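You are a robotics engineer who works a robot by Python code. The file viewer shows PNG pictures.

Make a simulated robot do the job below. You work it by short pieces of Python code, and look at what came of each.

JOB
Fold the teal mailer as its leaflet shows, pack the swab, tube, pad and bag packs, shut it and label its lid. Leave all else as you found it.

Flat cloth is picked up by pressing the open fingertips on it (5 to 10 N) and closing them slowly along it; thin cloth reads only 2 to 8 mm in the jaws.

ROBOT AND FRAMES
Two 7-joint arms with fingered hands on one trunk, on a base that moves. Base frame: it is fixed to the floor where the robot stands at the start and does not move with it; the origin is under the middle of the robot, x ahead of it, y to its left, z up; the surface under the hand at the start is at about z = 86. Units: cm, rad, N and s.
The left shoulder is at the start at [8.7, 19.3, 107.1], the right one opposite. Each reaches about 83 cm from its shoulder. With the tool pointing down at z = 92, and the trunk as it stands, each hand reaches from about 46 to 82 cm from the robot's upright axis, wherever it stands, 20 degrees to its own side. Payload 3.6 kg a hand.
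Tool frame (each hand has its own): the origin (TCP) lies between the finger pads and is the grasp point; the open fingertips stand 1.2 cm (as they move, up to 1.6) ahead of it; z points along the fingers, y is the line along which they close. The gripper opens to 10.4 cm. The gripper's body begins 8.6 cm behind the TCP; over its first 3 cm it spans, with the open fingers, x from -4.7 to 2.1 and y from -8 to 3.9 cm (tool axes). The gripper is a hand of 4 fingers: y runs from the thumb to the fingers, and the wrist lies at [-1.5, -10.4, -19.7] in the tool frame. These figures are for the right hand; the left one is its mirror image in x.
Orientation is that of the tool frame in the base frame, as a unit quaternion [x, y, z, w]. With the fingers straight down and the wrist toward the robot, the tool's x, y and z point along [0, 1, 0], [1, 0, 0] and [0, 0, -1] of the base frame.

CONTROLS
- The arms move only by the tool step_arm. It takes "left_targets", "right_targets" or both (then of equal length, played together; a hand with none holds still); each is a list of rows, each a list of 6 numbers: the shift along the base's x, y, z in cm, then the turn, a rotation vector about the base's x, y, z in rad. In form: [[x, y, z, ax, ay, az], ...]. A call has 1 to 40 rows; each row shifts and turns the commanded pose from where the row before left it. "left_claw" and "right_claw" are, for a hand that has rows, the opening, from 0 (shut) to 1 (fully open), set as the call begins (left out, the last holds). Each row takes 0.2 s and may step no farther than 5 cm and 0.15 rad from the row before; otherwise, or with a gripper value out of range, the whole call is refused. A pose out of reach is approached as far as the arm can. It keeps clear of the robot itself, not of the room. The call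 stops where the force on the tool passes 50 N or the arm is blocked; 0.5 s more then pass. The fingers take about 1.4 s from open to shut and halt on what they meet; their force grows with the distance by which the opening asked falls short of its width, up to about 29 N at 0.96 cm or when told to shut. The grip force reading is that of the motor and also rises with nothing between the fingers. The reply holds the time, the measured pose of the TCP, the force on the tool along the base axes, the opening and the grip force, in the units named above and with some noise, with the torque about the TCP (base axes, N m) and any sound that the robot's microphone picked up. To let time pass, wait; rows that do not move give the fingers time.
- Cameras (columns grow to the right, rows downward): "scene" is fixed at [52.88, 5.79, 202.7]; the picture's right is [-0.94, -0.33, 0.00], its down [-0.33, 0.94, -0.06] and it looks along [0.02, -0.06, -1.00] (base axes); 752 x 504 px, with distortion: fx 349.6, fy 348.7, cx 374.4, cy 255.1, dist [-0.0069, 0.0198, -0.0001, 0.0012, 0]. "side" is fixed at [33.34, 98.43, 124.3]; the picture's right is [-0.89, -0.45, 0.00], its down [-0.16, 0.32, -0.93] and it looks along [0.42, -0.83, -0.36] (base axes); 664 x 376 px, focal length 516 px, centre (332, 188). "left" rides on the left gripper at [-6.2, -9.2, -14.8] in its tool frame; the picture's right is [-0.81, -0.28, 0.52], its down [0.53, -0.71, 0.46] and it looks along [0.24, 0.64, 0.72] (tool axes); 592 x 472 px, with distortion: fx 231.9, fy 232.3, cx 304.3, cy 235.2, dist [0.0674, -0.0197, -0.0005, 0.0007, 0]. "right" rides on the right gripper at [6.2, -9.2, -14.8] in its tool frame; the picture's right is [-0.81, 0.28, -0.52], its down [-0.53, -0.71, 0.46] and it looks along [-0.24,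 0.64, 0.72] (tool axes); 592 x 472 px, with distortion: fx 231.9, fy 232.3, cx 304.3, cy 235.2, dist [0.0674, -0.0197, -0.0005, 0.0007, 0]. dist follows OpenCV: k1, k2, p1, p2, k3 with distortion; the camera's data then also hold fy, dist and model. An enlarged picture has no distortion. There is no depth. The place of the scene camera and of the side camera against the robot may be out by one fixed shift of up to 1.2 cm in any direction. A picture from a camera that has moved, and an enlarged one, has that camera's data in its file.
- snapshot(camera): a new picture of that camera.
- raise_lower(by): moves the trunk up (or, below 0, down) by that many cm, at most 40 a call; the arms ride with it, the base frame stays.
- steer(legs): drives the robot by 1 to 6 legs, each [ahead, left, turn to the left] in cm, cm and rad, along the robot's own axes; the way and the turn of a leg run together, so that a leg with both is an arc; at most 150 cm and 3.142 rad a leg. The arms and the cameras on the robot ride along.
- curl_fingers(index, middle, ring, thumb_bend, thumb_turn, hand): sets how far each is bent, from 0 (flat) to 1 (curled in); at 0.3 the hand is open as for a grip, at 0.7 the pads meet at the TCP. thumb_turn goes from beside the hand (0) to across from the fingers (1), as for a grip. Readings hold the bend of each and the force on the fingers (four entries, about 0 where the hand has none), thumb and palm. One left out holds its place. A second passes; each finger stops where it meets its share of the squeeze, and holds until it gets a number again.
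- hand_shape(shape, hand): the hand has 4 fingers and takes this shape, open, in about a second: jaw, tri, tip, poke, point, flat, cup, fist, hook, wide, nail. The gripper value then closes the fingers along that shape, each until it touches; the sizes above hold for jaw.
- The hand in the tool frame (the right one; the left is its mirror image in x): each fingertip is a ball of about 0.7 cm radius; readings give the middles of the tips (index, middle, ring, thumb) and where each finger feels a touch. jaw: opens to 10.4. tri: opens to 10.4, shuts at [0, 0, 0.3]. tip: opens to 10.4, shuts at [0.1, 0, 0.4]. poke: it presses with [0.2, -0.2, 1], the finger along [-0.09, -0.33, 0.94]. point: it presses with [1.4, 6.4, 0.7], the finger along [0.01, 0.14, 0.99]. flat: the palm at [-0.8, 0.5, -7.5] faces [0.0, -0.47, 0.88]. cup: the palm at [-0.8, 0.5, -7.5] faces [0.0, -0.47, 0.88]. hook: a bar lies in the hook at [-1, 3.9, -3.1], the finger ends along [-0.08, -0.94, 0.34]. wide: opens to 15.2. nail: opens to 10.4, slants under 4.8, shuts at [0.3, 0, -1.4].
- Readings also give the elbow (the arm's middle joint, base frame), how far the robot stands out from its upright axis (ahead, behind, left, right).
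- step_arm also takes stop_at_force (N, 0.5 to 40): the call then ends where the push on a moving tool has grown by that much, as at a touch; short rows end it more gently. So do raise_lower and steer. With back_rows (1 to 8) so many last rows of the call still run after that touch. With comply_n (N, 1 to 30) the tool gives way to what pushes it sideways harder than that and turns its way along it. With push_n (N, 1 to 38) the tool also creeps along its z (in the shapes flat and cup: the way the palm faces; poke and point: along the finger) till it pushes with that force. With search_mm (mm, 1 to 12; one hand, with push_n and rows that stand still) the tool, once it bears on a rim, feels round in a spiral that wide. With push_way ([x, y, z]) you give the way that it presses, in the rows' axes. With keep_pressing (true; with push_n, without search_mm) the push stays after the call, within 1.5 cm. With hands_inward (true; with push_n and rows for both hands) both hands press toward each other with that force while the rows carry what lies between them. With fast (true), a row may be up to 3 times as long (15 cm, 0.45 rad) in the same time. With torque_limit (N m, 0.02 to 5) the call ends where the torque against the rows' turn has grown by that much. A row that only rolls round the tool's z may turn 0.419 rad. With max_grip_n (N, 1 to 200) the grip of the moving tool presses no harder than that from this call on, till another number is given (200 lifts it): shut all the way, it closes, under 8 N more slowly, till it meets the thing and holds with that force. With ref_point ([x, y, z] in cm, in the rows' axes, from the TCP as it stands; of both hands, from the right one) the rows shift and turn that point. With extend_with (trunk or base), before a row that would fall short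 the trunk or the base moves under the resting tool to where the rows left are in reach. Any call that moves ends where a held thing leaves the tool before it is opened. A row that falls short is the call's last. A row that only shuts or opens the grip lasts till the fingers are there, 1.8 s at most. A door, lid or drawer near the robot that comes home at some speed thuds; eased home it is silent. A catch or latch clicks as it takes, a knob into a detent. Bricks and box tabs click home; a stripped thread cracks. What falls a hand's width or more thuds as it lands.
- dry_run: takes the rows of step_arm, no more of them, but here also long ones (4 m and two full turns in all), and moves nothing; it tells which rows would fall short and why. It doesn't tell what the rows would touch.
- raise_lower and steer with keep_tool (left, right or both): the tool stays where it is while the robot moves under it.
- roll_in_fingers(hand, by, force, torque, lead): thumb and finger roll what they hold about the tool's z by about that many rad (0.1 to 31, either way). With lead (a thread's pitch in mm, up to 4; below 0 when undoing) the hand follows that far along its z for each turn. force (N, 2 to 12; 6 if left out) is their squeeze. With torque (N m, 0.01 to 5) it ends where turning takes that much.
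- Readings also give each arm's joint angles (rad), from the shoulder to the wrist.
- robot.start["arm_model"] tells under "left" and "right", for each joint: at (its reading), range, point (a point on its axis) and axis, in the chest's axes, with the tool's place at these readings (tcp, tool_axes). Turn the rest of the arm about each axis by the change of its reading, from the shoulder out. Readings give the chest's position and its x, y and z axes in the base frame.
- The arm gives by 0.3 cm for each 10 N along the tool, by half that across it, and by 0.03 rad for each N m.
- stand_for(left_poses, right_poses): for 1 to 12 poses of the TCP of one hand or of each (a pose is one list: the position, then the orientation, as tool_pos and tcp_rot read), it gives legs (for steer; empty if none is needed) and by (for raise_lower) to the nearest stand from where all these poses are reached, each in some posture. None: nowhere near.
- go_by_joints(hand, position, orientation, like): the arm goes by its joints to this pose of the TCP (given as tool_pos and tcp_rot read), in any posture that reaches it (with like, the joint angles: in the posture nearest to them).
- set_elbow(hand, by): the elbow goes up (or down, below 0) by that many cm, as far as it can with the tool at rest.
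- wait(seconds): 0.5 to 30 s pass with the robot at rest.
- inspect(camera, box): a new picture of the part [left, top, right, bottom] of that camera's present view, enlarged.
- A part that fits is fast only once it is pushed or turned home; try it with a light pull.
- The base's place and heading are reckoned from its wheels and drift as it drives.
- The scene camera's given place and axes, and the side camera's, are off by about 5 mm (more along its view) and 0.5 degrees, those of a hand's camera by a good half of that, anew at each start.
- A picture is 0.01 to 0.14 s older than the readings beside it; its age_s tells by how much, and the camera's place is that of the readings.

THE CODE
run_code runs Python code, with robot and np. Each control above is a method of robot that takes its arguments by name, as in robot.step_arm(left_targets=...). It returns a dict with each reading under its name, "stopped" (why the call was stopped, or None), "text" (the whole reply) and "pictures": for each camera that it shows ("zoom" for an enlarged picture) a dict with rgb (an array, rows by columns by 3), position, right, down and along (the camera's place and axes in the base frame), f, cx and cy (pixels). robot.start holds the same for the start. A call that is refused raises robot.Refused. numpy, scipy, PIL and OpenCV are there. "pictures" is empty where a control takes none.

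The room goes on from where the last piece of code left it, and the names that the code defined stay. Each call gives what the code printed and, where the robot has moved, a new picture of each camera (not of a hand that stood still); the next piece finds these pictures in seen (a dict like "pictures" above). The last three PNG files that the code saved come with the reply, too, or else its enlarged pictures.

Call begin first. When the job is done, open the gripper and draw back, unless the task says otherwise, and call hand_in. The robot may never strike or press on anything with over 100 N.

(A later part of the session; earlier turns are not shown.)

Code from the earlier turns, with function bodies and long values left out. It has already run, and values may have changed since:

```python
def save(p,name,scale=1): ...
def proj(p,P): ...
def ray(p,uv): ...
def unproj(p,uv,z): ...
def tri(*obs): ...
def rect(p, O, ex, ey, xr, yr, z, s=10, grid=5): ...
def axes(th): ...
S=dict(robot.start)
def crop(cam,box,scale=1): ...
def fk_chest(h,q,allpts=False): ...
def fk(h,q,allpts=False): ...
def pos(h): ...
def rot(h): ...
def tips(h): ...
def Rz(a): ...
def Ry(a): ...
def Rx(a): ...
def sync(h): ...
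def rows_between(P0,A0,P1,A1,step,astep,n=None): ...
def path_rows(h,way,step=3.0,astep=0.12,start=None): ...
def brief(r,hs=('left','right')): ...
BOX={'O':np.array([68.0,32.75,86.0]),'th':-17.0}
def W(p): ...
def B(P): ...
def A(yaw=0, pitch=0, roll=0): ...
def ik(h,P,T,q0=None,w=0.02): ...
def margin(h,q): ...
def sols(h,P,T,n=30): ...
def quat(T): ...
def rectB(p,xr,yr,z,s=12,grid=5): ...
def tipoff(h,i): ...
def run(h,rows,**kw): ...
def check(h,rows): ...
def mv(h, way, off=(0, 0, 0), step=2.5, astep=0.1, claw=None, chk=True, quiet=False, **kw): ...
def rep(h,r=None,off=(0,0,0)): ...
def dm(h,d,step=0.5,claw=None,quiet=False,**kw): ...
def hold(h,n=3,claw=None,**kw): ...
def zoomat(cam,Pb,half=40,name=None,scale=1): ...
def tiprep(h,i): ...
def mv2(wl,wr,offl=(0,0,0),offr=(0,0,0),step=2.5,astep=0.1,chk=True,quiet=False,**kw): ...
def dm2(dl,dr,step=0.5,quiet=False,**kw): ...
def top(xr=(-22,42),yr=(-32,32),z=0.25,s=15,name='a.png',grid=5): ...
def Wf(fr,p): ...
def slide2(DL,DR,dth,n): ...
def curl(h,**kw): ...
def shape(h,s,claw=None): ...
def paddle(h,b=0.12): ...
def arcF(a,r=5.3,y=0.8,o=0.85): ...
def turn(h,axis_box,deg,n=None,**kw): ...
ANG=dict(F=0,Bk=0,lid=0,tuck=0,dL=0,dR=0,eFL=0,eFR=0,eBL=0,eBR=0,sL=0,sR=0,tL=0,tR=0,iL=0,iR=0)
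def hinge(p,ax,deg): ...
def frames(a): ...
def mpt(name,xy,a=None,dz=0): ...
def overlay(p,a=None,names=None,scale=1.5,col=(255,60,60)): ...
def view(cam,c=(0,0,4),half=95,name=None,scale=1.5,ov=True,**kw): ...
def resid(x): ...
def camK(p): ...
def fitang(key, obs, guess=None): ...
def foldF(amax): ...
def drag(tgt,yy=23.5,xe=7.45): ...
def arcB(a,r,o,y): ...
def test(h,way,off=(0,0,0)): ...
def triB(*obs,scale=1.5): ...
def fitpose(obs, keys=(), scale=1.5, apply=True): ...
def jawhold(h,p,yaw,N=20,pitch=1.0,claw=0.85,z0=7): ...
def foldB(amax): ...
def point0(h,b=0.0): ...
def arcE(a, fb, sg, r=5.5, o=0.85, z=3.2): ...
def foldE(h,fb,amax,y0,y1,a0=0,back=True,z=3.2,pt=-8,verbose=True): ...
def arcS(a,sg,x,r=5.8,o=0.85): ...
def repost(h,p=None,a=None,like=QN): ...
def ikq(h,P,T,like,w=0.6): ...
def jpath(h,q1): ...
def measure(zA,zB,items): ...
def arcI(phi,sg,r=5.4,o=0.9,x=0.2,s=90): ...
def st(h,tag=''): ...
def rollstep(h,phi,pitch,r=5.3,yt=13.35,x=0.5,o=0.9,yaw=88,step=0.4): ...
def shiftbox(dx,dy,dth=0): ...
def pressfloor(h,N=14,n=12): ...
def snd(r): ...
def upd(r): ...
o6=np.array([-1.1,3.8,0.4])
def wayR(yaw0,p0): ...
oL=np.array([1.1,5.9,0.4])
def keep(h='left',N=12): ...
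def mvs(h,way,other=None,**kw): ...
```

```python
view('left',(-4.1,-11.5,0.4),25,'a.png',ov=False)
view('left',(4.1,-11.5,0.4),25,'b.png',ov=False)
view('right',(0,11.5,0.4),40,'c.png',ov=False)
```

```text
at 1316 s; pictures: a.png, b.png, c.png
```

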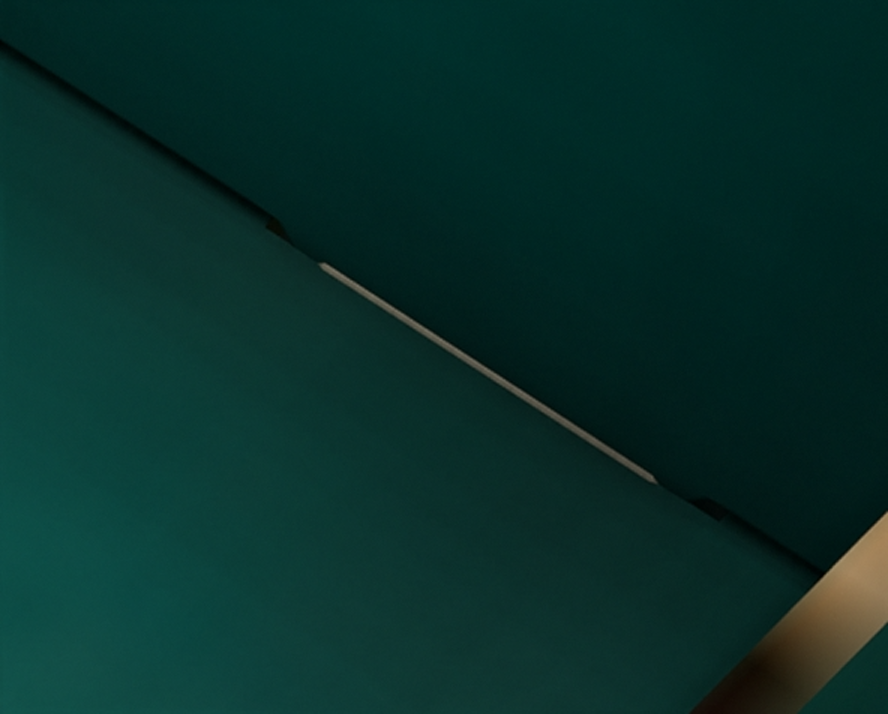

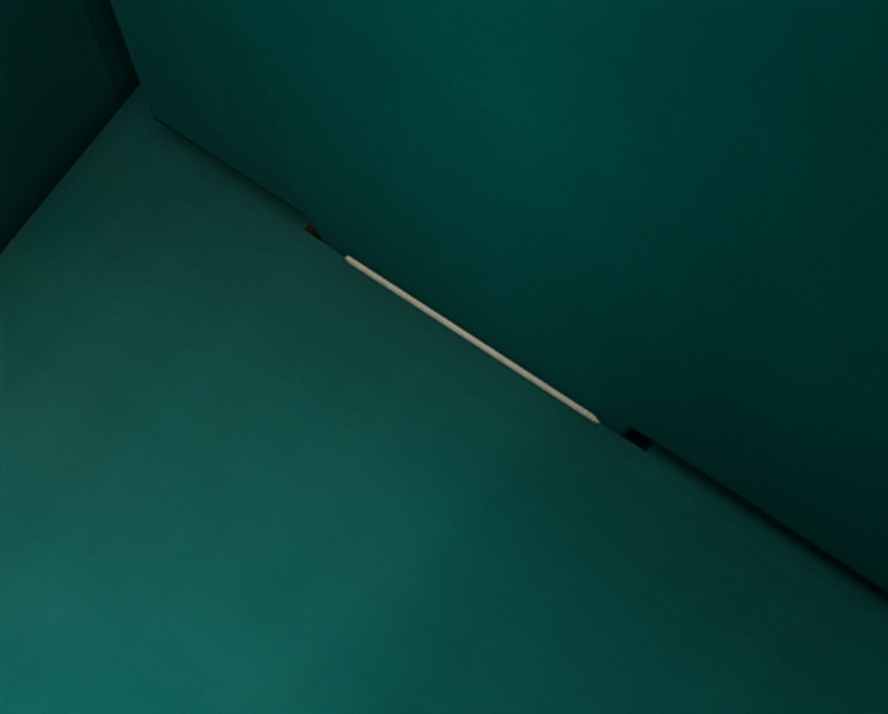

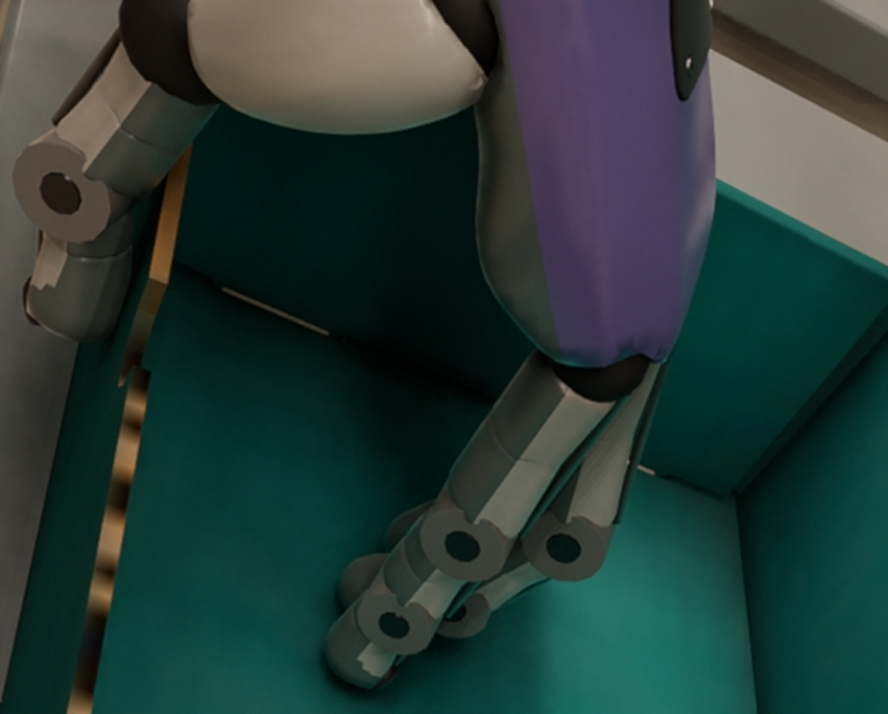

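```python
mvs('right',[((-2,-14,14),A(20,3))],'left',step=1.5,claw=0.5); hold('right',2)
oi=tipoff('right',0)
mvs('right',[((-1.5,-11.75,10.0),None)],'left',off=oi,step=0.8)
zr=view('right',(-2,-11.7,7.5),70,'a.png')
for i in range(14):
    r=dm('right',(0,0,-0.4 if S['right_finger forces'][0]<0.3 else -0.2),step=0.2,quiet=True); tiprep('right',0)
    if S['right_finger forces'][0]>16: break
hold('right',10); tiprep('right',0); st('left')
view('left',(-4.1,-11.5,0.4),25,'b.png',ov=False)
view('left',(-2,-11.7,7.5),50,'c.png',ov=False)
```

```text
tip [ -1.66 -11.78   9.59] F [-0.4  0.2 -0.7] ff [0.1, 0.1, 0.1, 0.0, 0.0, 0.1]
   tip [ -1.62 -11.95   9.14] F [-0.2  0.7 -0.3] ff [0.0, 0.0, 0.0, 0.0, 0.1, 0.0]
   tip [ -1.51 -11.68   8.72] F [-0.7 -0.7  0.3] ff [0.0, 0.0, 0.0, 0.0, 0.0, 0.0]
   tip [ -1.41 -11.79   8.45] F [0.6 0.2 0.9] ff [1.2, 0.0, 0.1, 0.0, 0.0, 0.0]
   tip [ -1.55 -11.75   8.44] F [-1.8 -1.4  5.7] ff [5.8, 0.0, 0.1, 0.1, 0.1, 0.1]
   tip [ -1.46 -11.62   8.47] F [-1.9 -0.7  9.1] ff [9.5, 0.0, 0.0, 0.1, 0.0, 0.0]
   tip [ -1.48 -11.72   8.46] F [-3.2 -0.8 10.9] ff [11.1, 0.0, 0.0, 0.1, 0.1, 0.0]
   tip [ -1.47 -11.81   8.33] F [-3.8 -1.9 13.7] ff [13.9, 0.1, 0.0, 0.1, 0.0, 0.0]
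   tip [ -1.43 -11.63   8.36] F [-4.  -1.  16.8] ff [16.9, 0.0, 0.0, 0.1, 0.0, 0.0]
   tip [ -1.43 -11.65   8.32] F [-4.8 -3.  17. ] ff [16.8, 0.0, 0.0, 0.0, 0.1, 0.1]
 mid [-1.8  3.2  1.2] th [-9.   3.7  4.9] F [-1.7 -1.1 15.2] ff [0.1, 15.6, 0.1, 0.0, 1.3, 0.1] | hold 0.0 0.1
at 1329 s; pictures: scene, right, side, a.png, b.png, c.png
```

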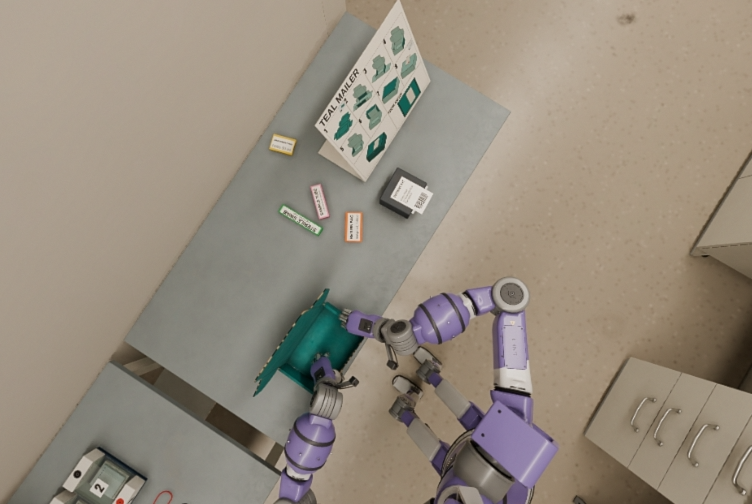

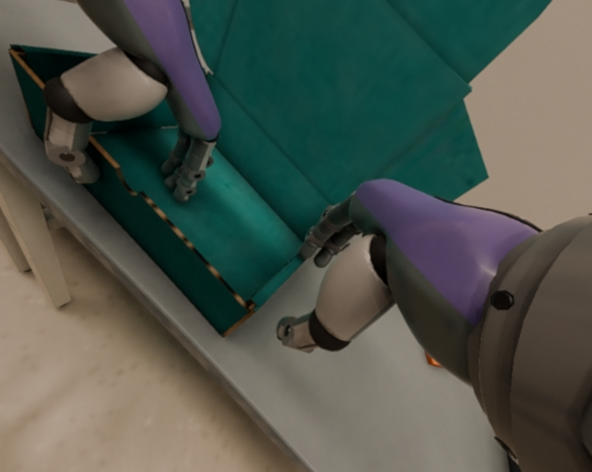

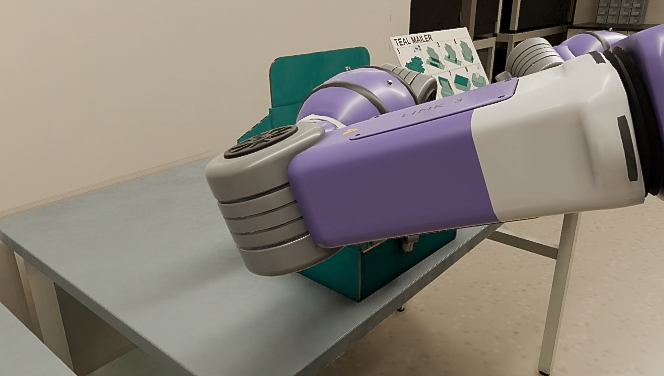

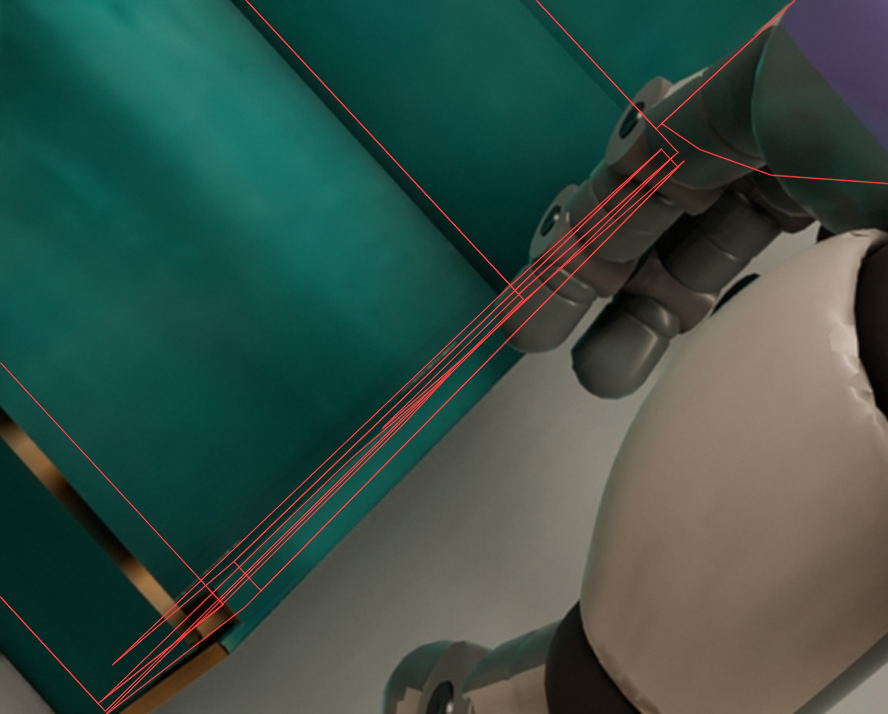

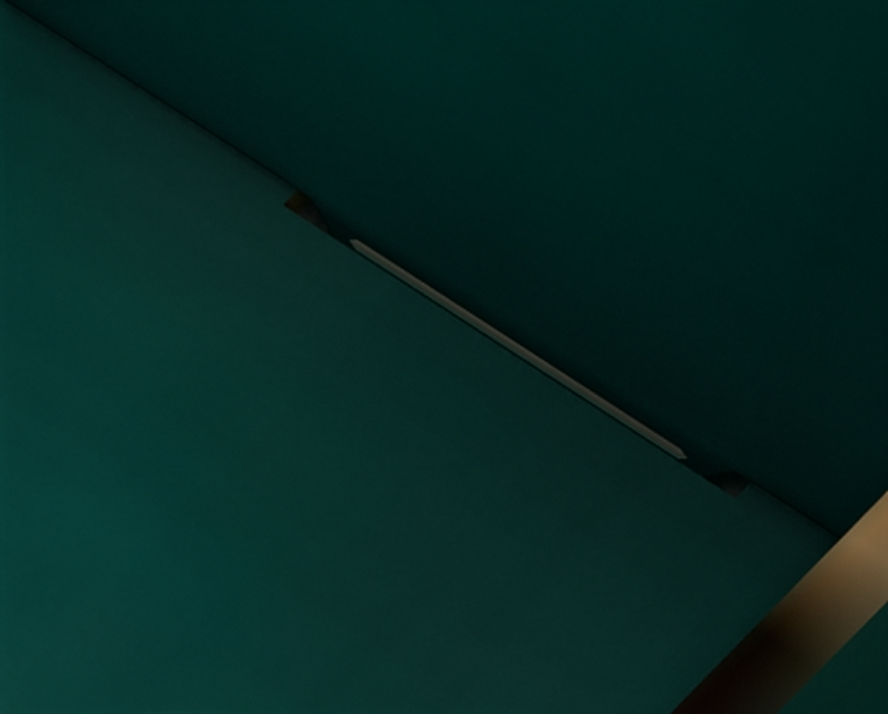

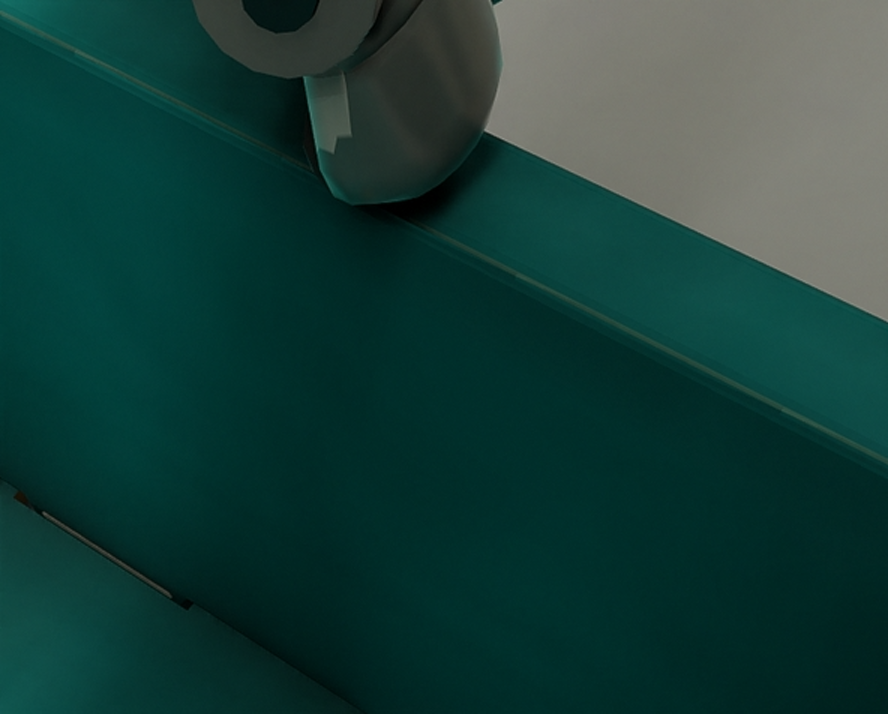

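```python
upd(robot.wait(seconds=25)); tiprep('right',0)
dm('right',(0,0,2.5),step=0.3,quiet=True); keep('left')
upd(robot.wait(seconds=3))
view('left',(-4.1,-11.5,0.4),25,'b.png',ov=False)
mvs('right',[((-4,-14,16),A(25,15))],'left',step=1.5)
zr=view('right',(2,0,10),230,'a.png')
zs=view('scene',(0,0,5),70,'c.png')
```

```text
tip [ -1.42 -11.65   8.31] F [-4.5 -0.7 16.7] ff [15.9, 0.1, 0.0, 0.0, 0.0, 0.0]
at 1360 s; pictures: scene, right, side, b.png, a.png, c.png
```

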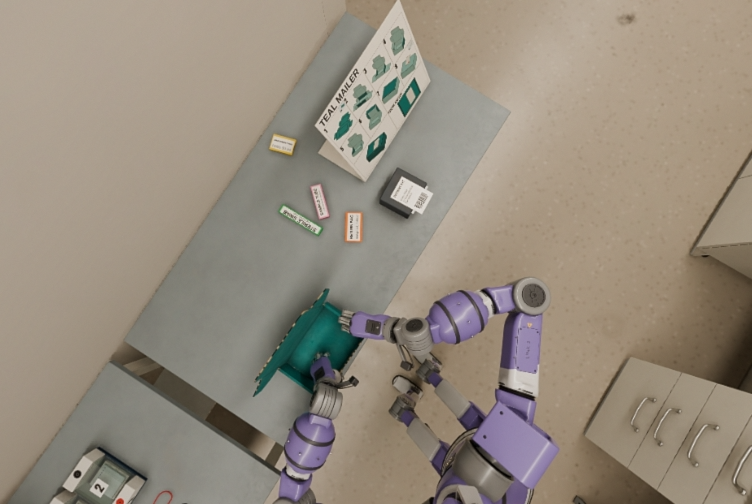

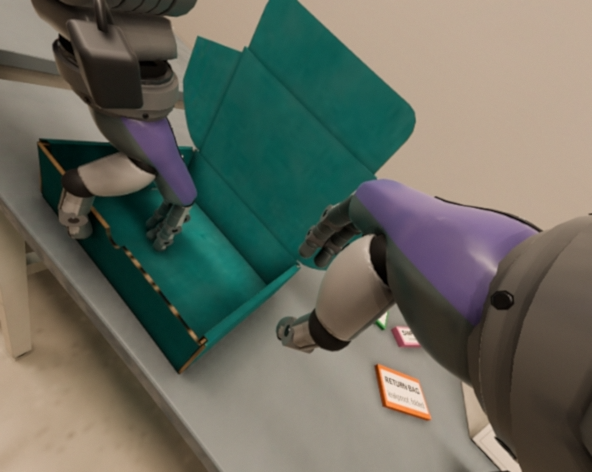

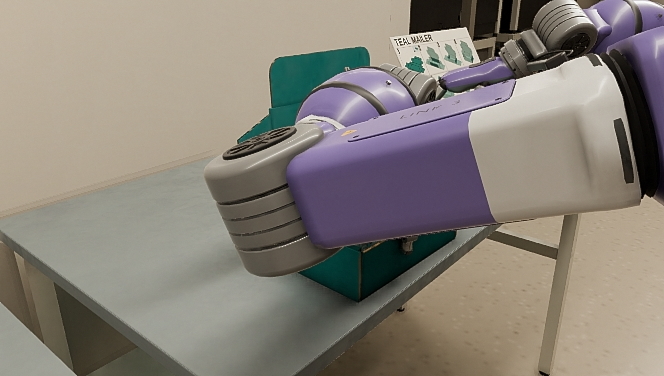

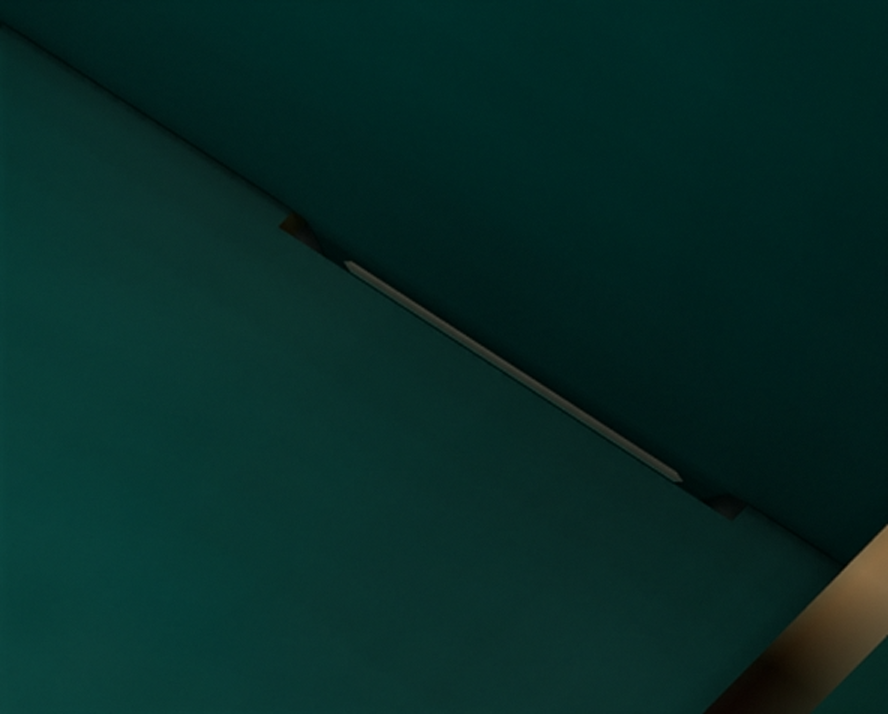

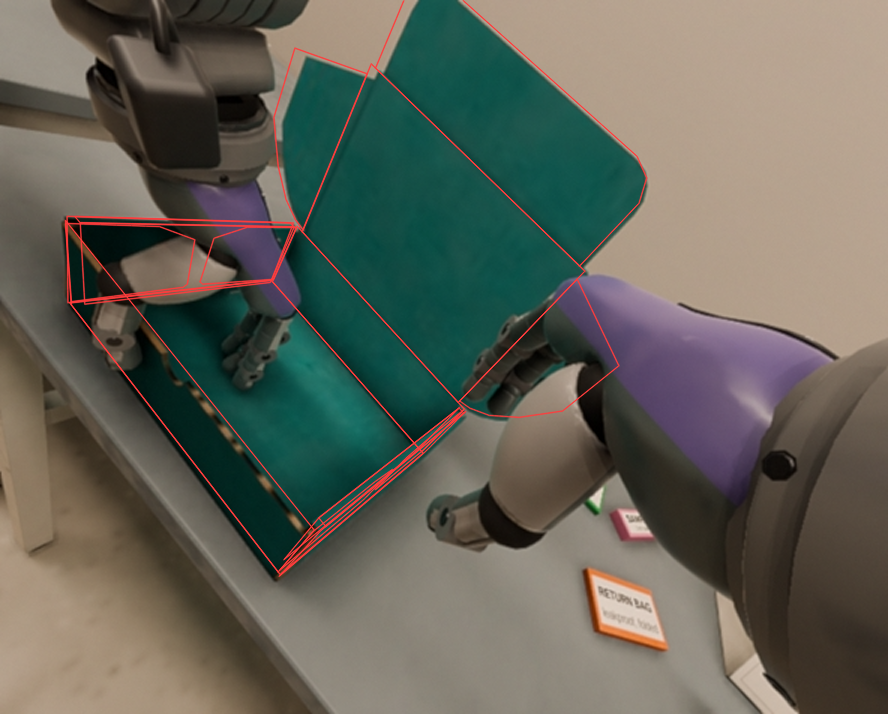

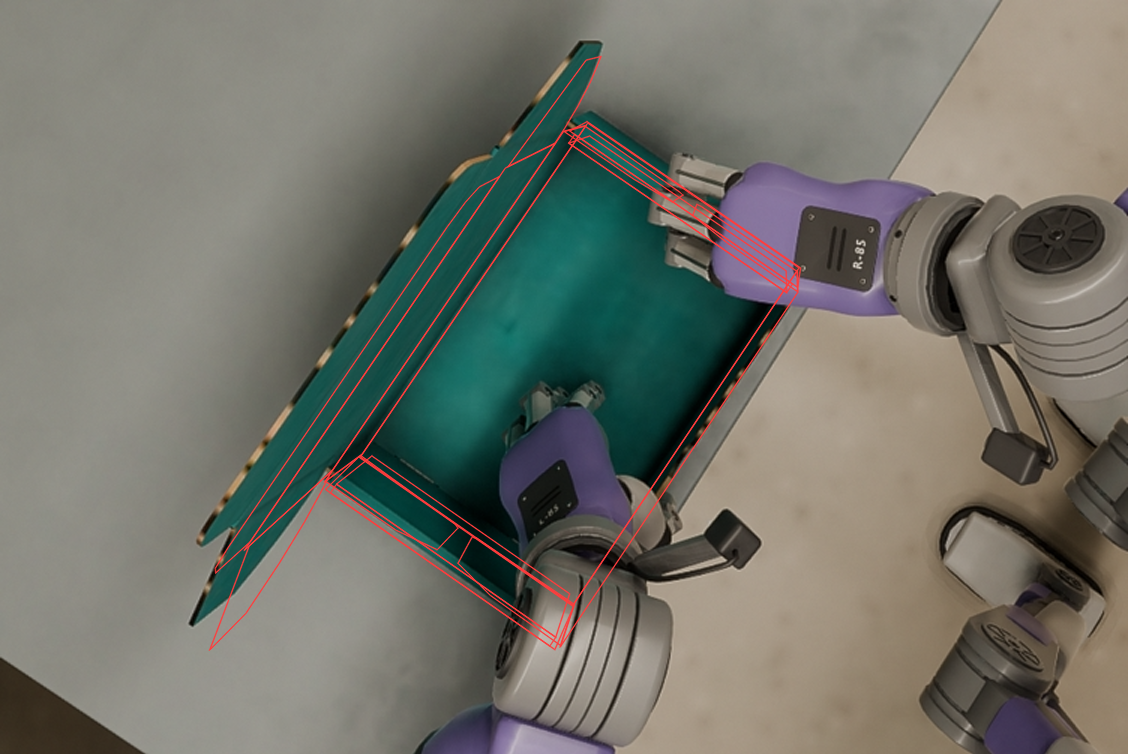

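```python
shiftbox(-0.05,-0.3,0); ANG.update(lid=0.5)
upd(robot.curl_fingers(hand='left',thumb_bend=0.33)); dm('left',(-0.4,0,1.2),step=0.3,quiet=True); hold('left',3); st('left')
mv('left',[((-2.4,3.3,11),None)],off=oL,step=1.2)
shape('left','jaw',0.85)
mv('left',[((0,1,13),A(-38,1))],step=1.5)
jawhold('left',(0,1),-38,N=26)
def AS(psi,sg,tilt=0):
    # hand from the side sg (+1 left, -1 right), index on top; psi turns the fingers forward; tilt points them down
    p=np.radians(psi); t=np.radians(tilt)
    z=np.array([np.sin(p)*np.cos(t),-sg*np.cos(p)*np.cos(t),-np.sin(t)]); y=np.array([np.cos(p),sg*np.sin(p),0]); x=np.cross(y,z)
    return Rz(BOX['th'])@np.column_stack([x,y,z])
def arcD(d,sg,w=5.0,o=0.85,z=15.0,hx=8.6):
    t=np.radians(d); return (hx-w*np.sin(t)+o*np.cos(t),sg*(11.2+w*np.cos(t)+o*np.sin(t)),z)
print(AS(0,-1).round(2))
for tilt in (10,25):
    w=[((0,-22,18),A(50,25)),((8,-26,16),AS(15,-1,tilt+10)),((11.5,-22,15),AS(5,-1,tilt)),((11,-16.3,15),None)]+[(arcD(d,-1),AS(5+d*0.1,-1,tilt)) for d in (0,30,60,90,115)]
    test('right',w,o6)
```

```text
mid [-2.4  3.7  1.1] th [-12.3   5.4   6.2] F [ 0.2 -0.1 -0.1] ff [0.0, 0.0, 0.0, 0.0, 0.1, 0.0] | hold 0.0 0.0
  left pt [-2.46  3.32 10.92] F [ 0.4 -0.4 -0.4] ff [0.1, 0.1, 0.1, 0.1, 0.1, 0.0] w 9.88 
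  left pt [-0.03  0.94 13.22] F [ 0.1 -0.8 -0.5] ff [0.1, 0.0, 0.1, 0.0, 0.0, 0.0] w 8.86 
   >> stopped in row 8 (left hand): the force on the tool changed by as much as was asked; the commanded pose now lies on the row's line, as far along as the tool got
  left pt [0.02 0.85 1.32] F [-0.3  0.1 23.9] ff [0.1, 10.2, 0.2, 0.0, 14.6, 0.1] w 8.58 
    [[4.4, -1.2, 1.1], [-4.1, 4.3, 0.9]]
[[ 0.    0.97  0.25]
 [ 0.   -0.25  0.97]
 [ 1.    0.    0.  ]]
right every row is in reach
right every row is in reach
at 1380 s; pictures: scene, left, side
```

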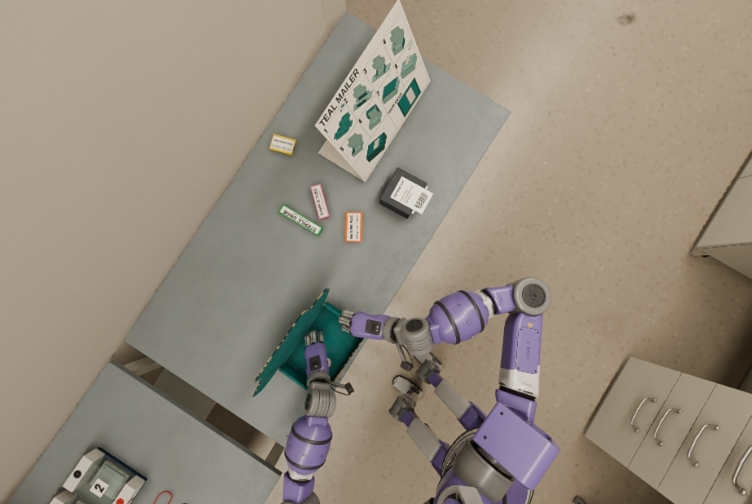

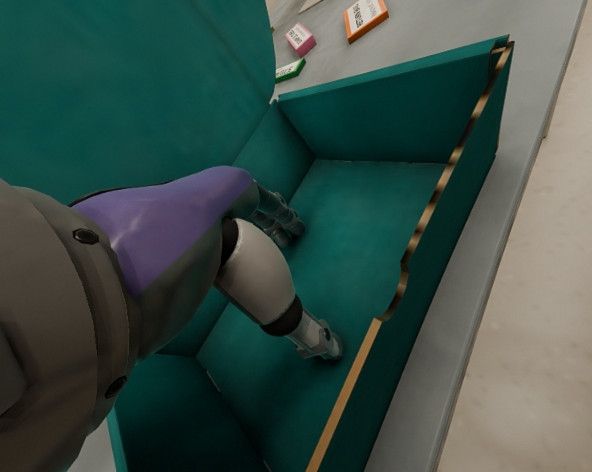

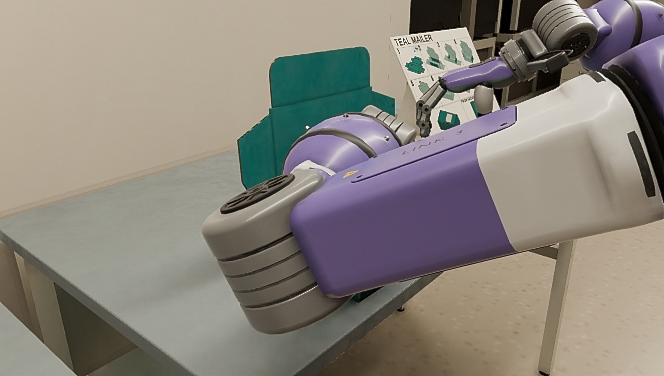

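```python
def keepj(h,N=20):
    ff=S[h+'_finger forces']
    if sum(ff[:3])+ff[4]<N-4:
        for i in range(5):
            dm(h,(0,0,-0.2),step=0.2,quiet=True); hold(h,1); ff=S[h+'_finger forces']
            if sum(ff[:3])+ff[4]>N: break
        print('    renewed',ff)
mv('right',[((0,-22,18),A(50,25)),((8,-26,16),AS(15,-1,30)),((11.5,-22,15),AS(5,-1,20)),((11.2,-16.3,15),None)],off=o6,step=1.8,claw=0.6)
keepj('left'); print(B(tips('right')).round(1), S['right_joint angles'])
zr=view('right',(7,-14,14),170,'a.png')
zs=view('scene',(5,-12,10),50,'b.png')
```

```text
right pt [ 11.19 -16.21  15.04] F [-0.6  0.2  0.3] ff [0.1, 0.0, 0.0, 0.0, 0.0, 0.0] w 6.42 
[[ 11.2 -15.7  16.7]
 [ 11.2 -16.2  15.1]
 [ 11.1 -17.2  13.6]
 [  3.4 -15.3  16.1]] [1.372, 1.052, -1.098, 1.541, 2.41, -0.454, 0.141]
at 1386 s; pictures: scene, right, side, a.png, b.png
```

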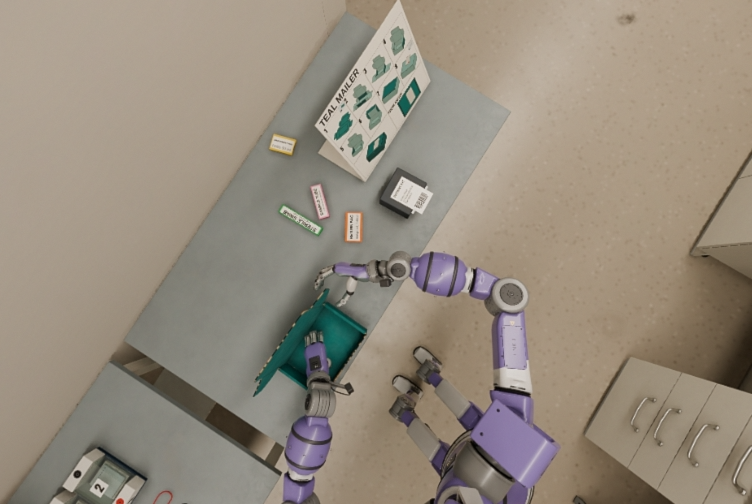

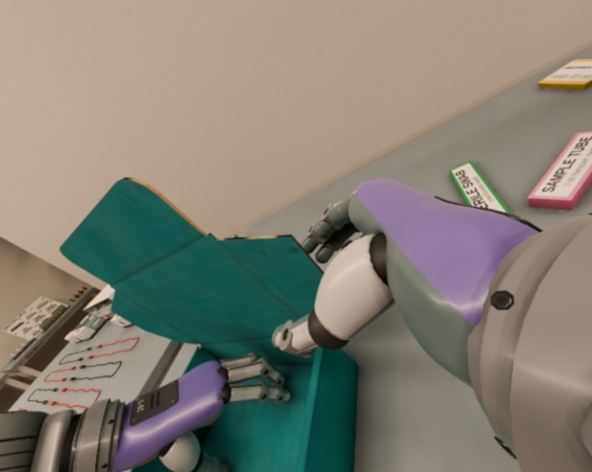

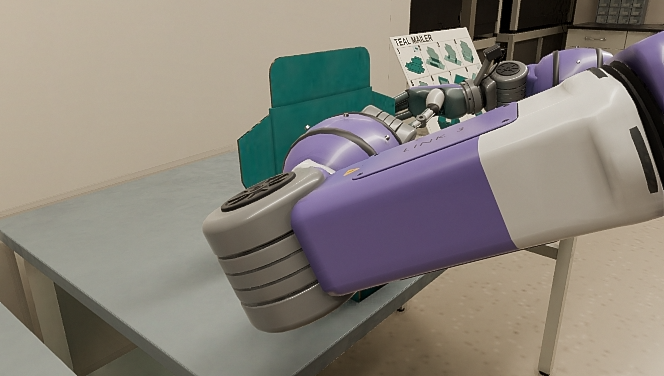

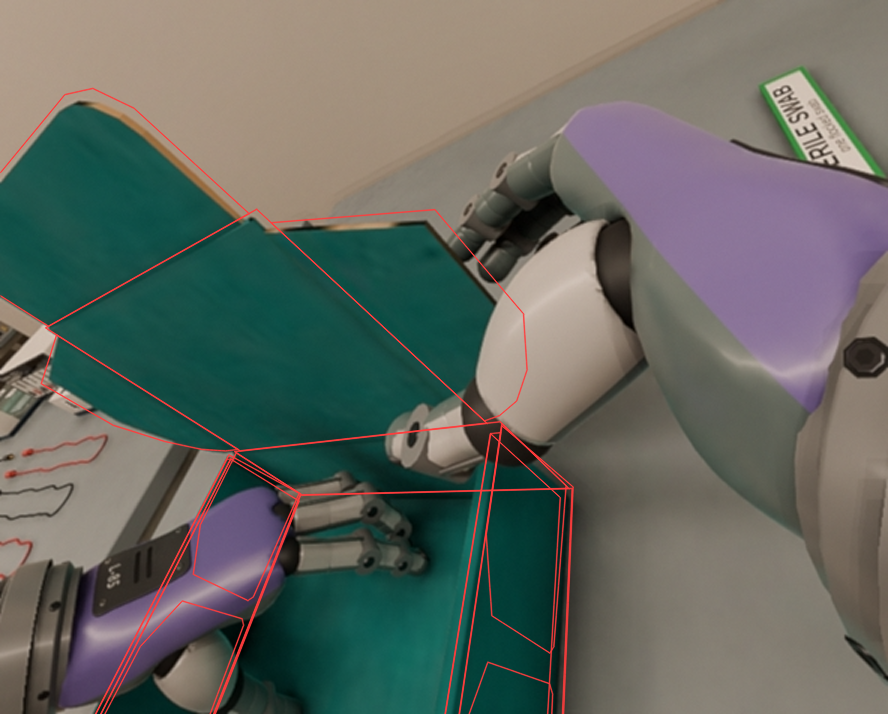

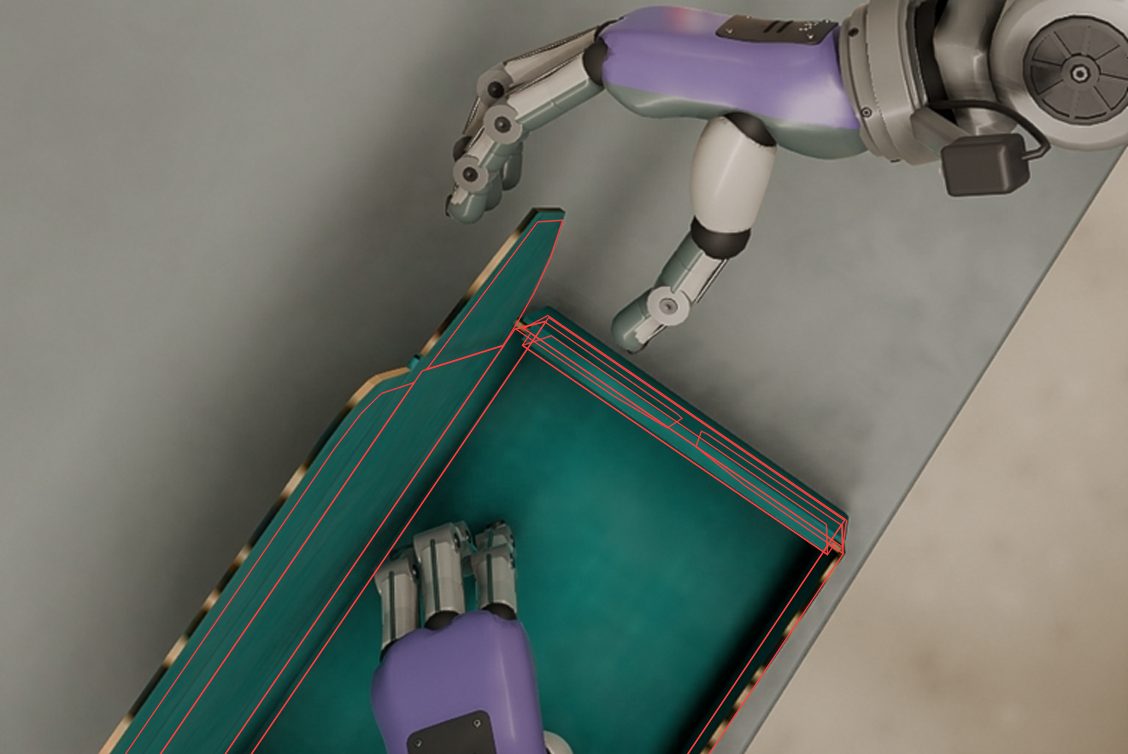

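```python
for d in (0,12,24,36,48,60):
    mv('right',[(arcD(d,-1,5.0,z=14.3),AS(5+d*0.1,-1,15))],off=o6,step=0.5,astep=0.04,quiet=True); st('right',str(d)); keepj('left')
    if sum(S['right_finger forces'][:3])>7: break
zs=view('scene',(5,-12,10),50,'b.png')
```

```text
0 mid [  9.6 -16.2  14.3] th [  1.8 -15.4  15.3] F [-0.7 -0.2  0.6] ff [0.0, 0.0, 0.0, 0.0, 0.0, 0.0] | hold 10.1 14.4
12 mid [  8.5 -16.1  14.4] th [  0.7 -15.1  15.6] F [1.2 0.5 0.6] ff [0.6, 0.4, 0.0, 0.1, 0.0, 0.1] | hold 9.7 15.0
24 mid [  7.3 -16.4  14.3] th [ -0.5 -15.2  15.6] F [ 0.7  0.1 -0.1] ff [0.3, 0.9, 0.1, 0.1, 0.1, 0.0] | hold 9.7 15.0
36 mid [  6.4 -15.8  14.1] th [ -1.4 -14.3  15.2] F [ 1.3 -1.2 -0.7] ff [0.2, 1.1, 0.8, 0.1, 0.0, 0.1] | hold 10.1 14.2
48 mid [  5.8 -15.2  14.4] th [ -2.  -13.7  15.5] F [ 2.6 -1.7 -0.6] ff [0.2, 1.6, 1.0, 0.1, 0.0, 0.0] | hold 9.8 14.8
60 mid [  4.7 -14.5  14.2] th [ -3.  -12.8  15.4] F [ 1.7 -3.7  0.6] ff [0.4, 2.4, 0.7, 0.0, 0.1, 0.1] | hold 10.6 14.0
at 1393 s; pictures: scene, right, side, b.png
```

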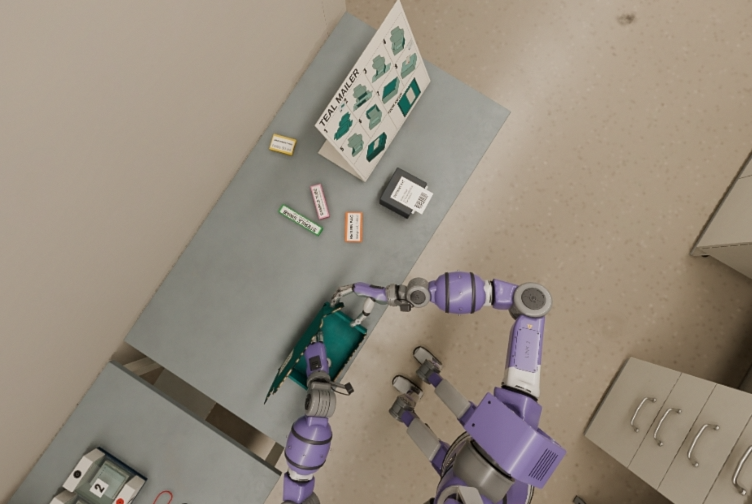

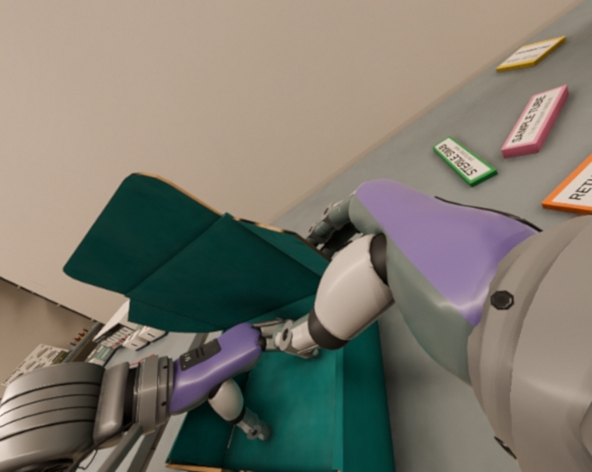

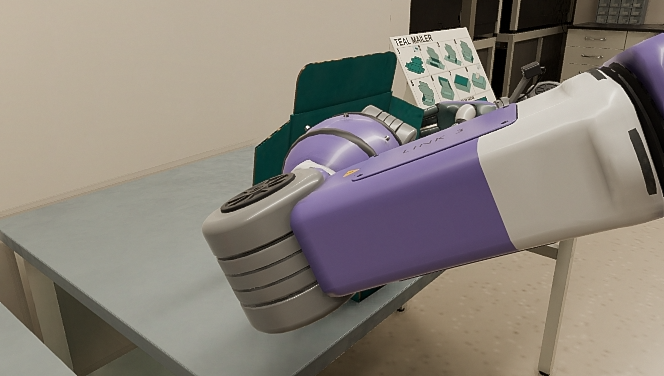

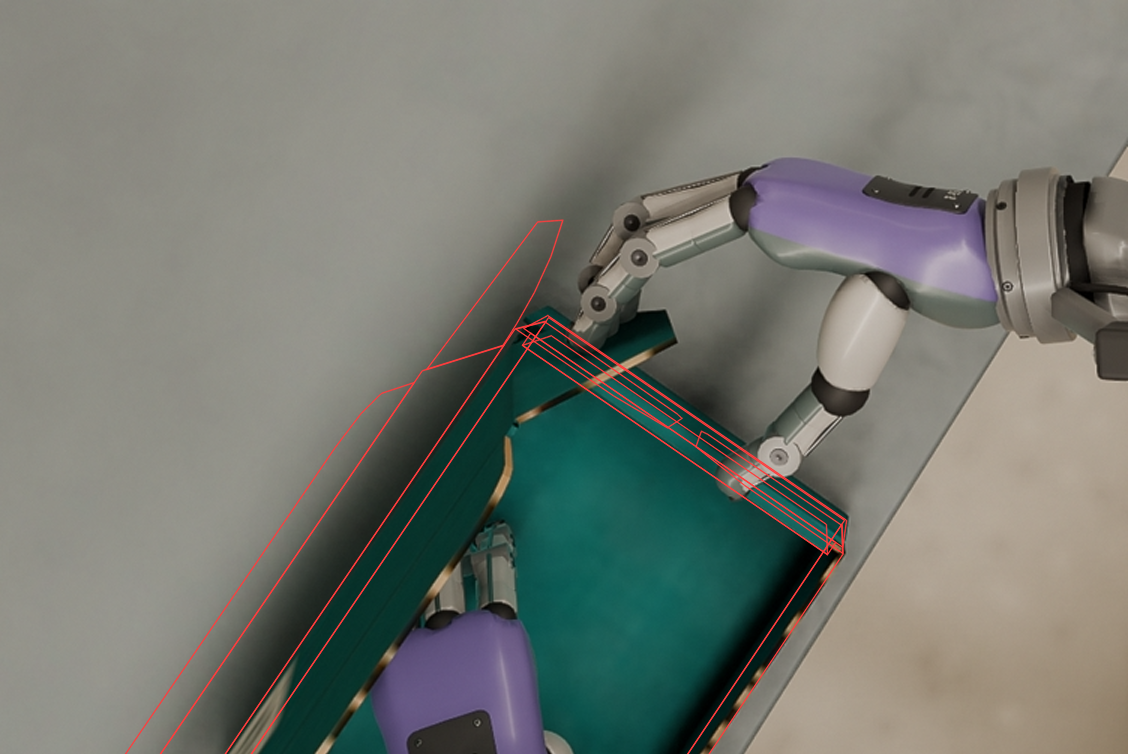

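```python
for d,w in ((68,5.5),(76,5.7),(84,5.7),(92,5.6),(100,5.4)):
    mv('right',[(arcD(d,-1,w,z=14.3),AS(5+d*0.1,-1,15))],off=o6,step=0.4,astep=0.04,quiet=True); st('right',str(d)); keepj('left')
    if sum(S['right_finger forces'][:3])>8: break
zs=view('scene',(5,-12,10),50,'b.png')
```

```text
68 mid [  4.1 -14.   14.1] th [ -3.6 -12.2  15.4] F [ 2.9 -2.3 -1.7] ff [1.5, 2.2, 0.0, 0.0, 0.0, 0.0] | hold 9.7 14.9
76 mid [  3.2 -13.5  14.5] th [ -4.4 -11.6  15.5] F [ 1.8 -2.  -1.6] ff [1.8, 2.1, 0.0, 0.1, 0.1, 0.0] | hold 10.9 13.8
84 mid [  2.7 -12.8  14.4] th [ -4.6 -10.8  15.5] F [ 0.9 -4.3  1.1] ff [3.9, 0.0, 0.1, 0.0, 0.0, 0.0] | hold 9.9 14.4
92 mid [  3.  -11.6  14.3] th [-4.6 -9.6 15.5] F [ 0.5 -3.5  0.4] ff [3.2, 0.0, 0.1, 0.0, 0.0, 0.0] | hold 9.8 14.6
100 mid [  3.3 -11.2  14.3] th [-4.3 -9.1 15.4] F [ 0.2 -3.4  0. ] ff [2.9, 0.1, 0.0, 0.0, 0.0, 0.0] | hold 10.1 14.1
at 1398 s; pictures: scene, right, side, b.png
```

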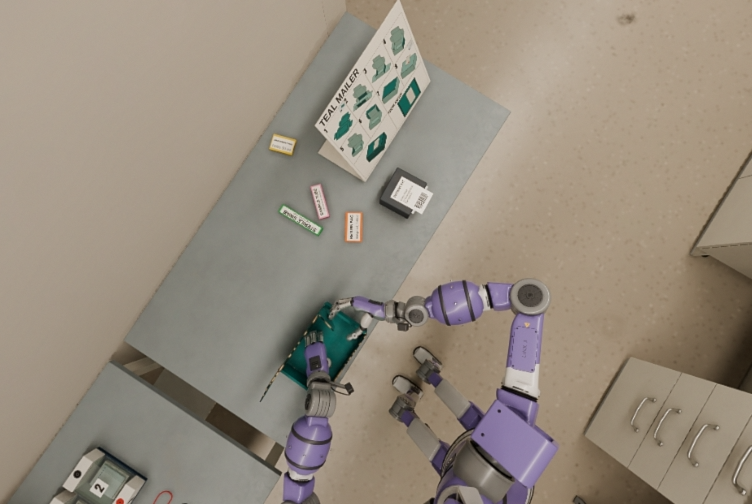

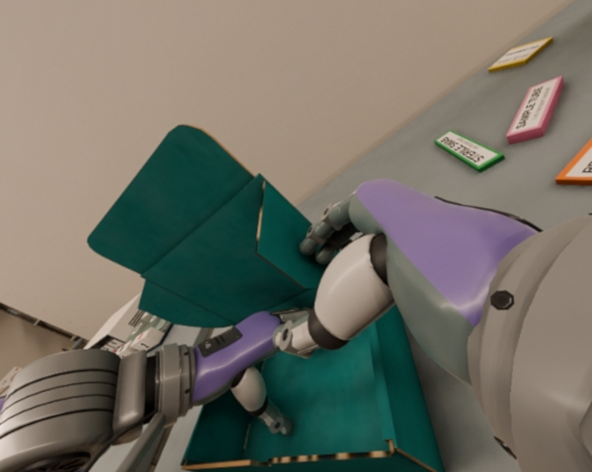

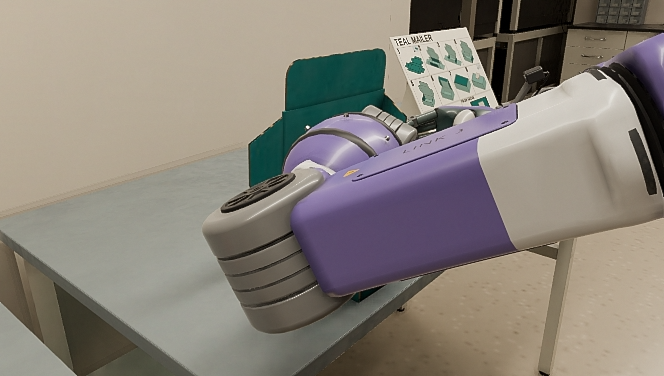

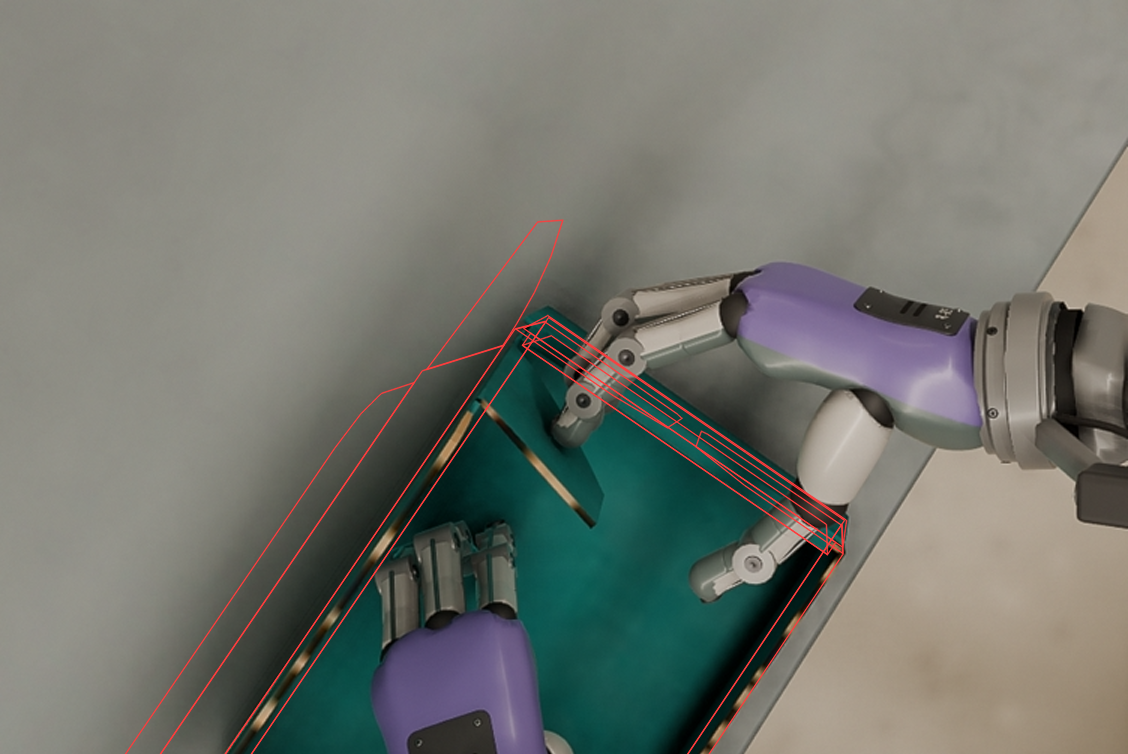

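```python
dm('right',(0.2,0.9,0),step=0.3,quiet=True); st('right'); hold('right',10)
zs0=view('scene',(5,-12,10),50,'a.png',ov=False)
dm('right',(0,-5.5,0),step=0.6,quiet=True); st('right'); keepj('left')
zs=view('scene',(5,-12,10),50,'b.png',ov=False)
zr=view('right',(5,-11,14),170,'c.png')
```

```text
mid [  3.4 -10.1  14.2] th [-4.1 -7.9 15.3] F [-1.3 -2.6  0.3] ff [2.8, 0.0, 0.0, 0.0, 0.0, 0.0] | hold 9.3 14.9
 mid [  3.2 -15.6  14.1] th [ -4.3 -13.5  15.2] F [-0.7  0.3 -0.1] ff [0.0, 0.0, 0.0, 0.1, 0.0, 0.0] | hold 9.6 14.7
at 1404 s; pictures: scene, right, side, a.png, b.png, c.png
```

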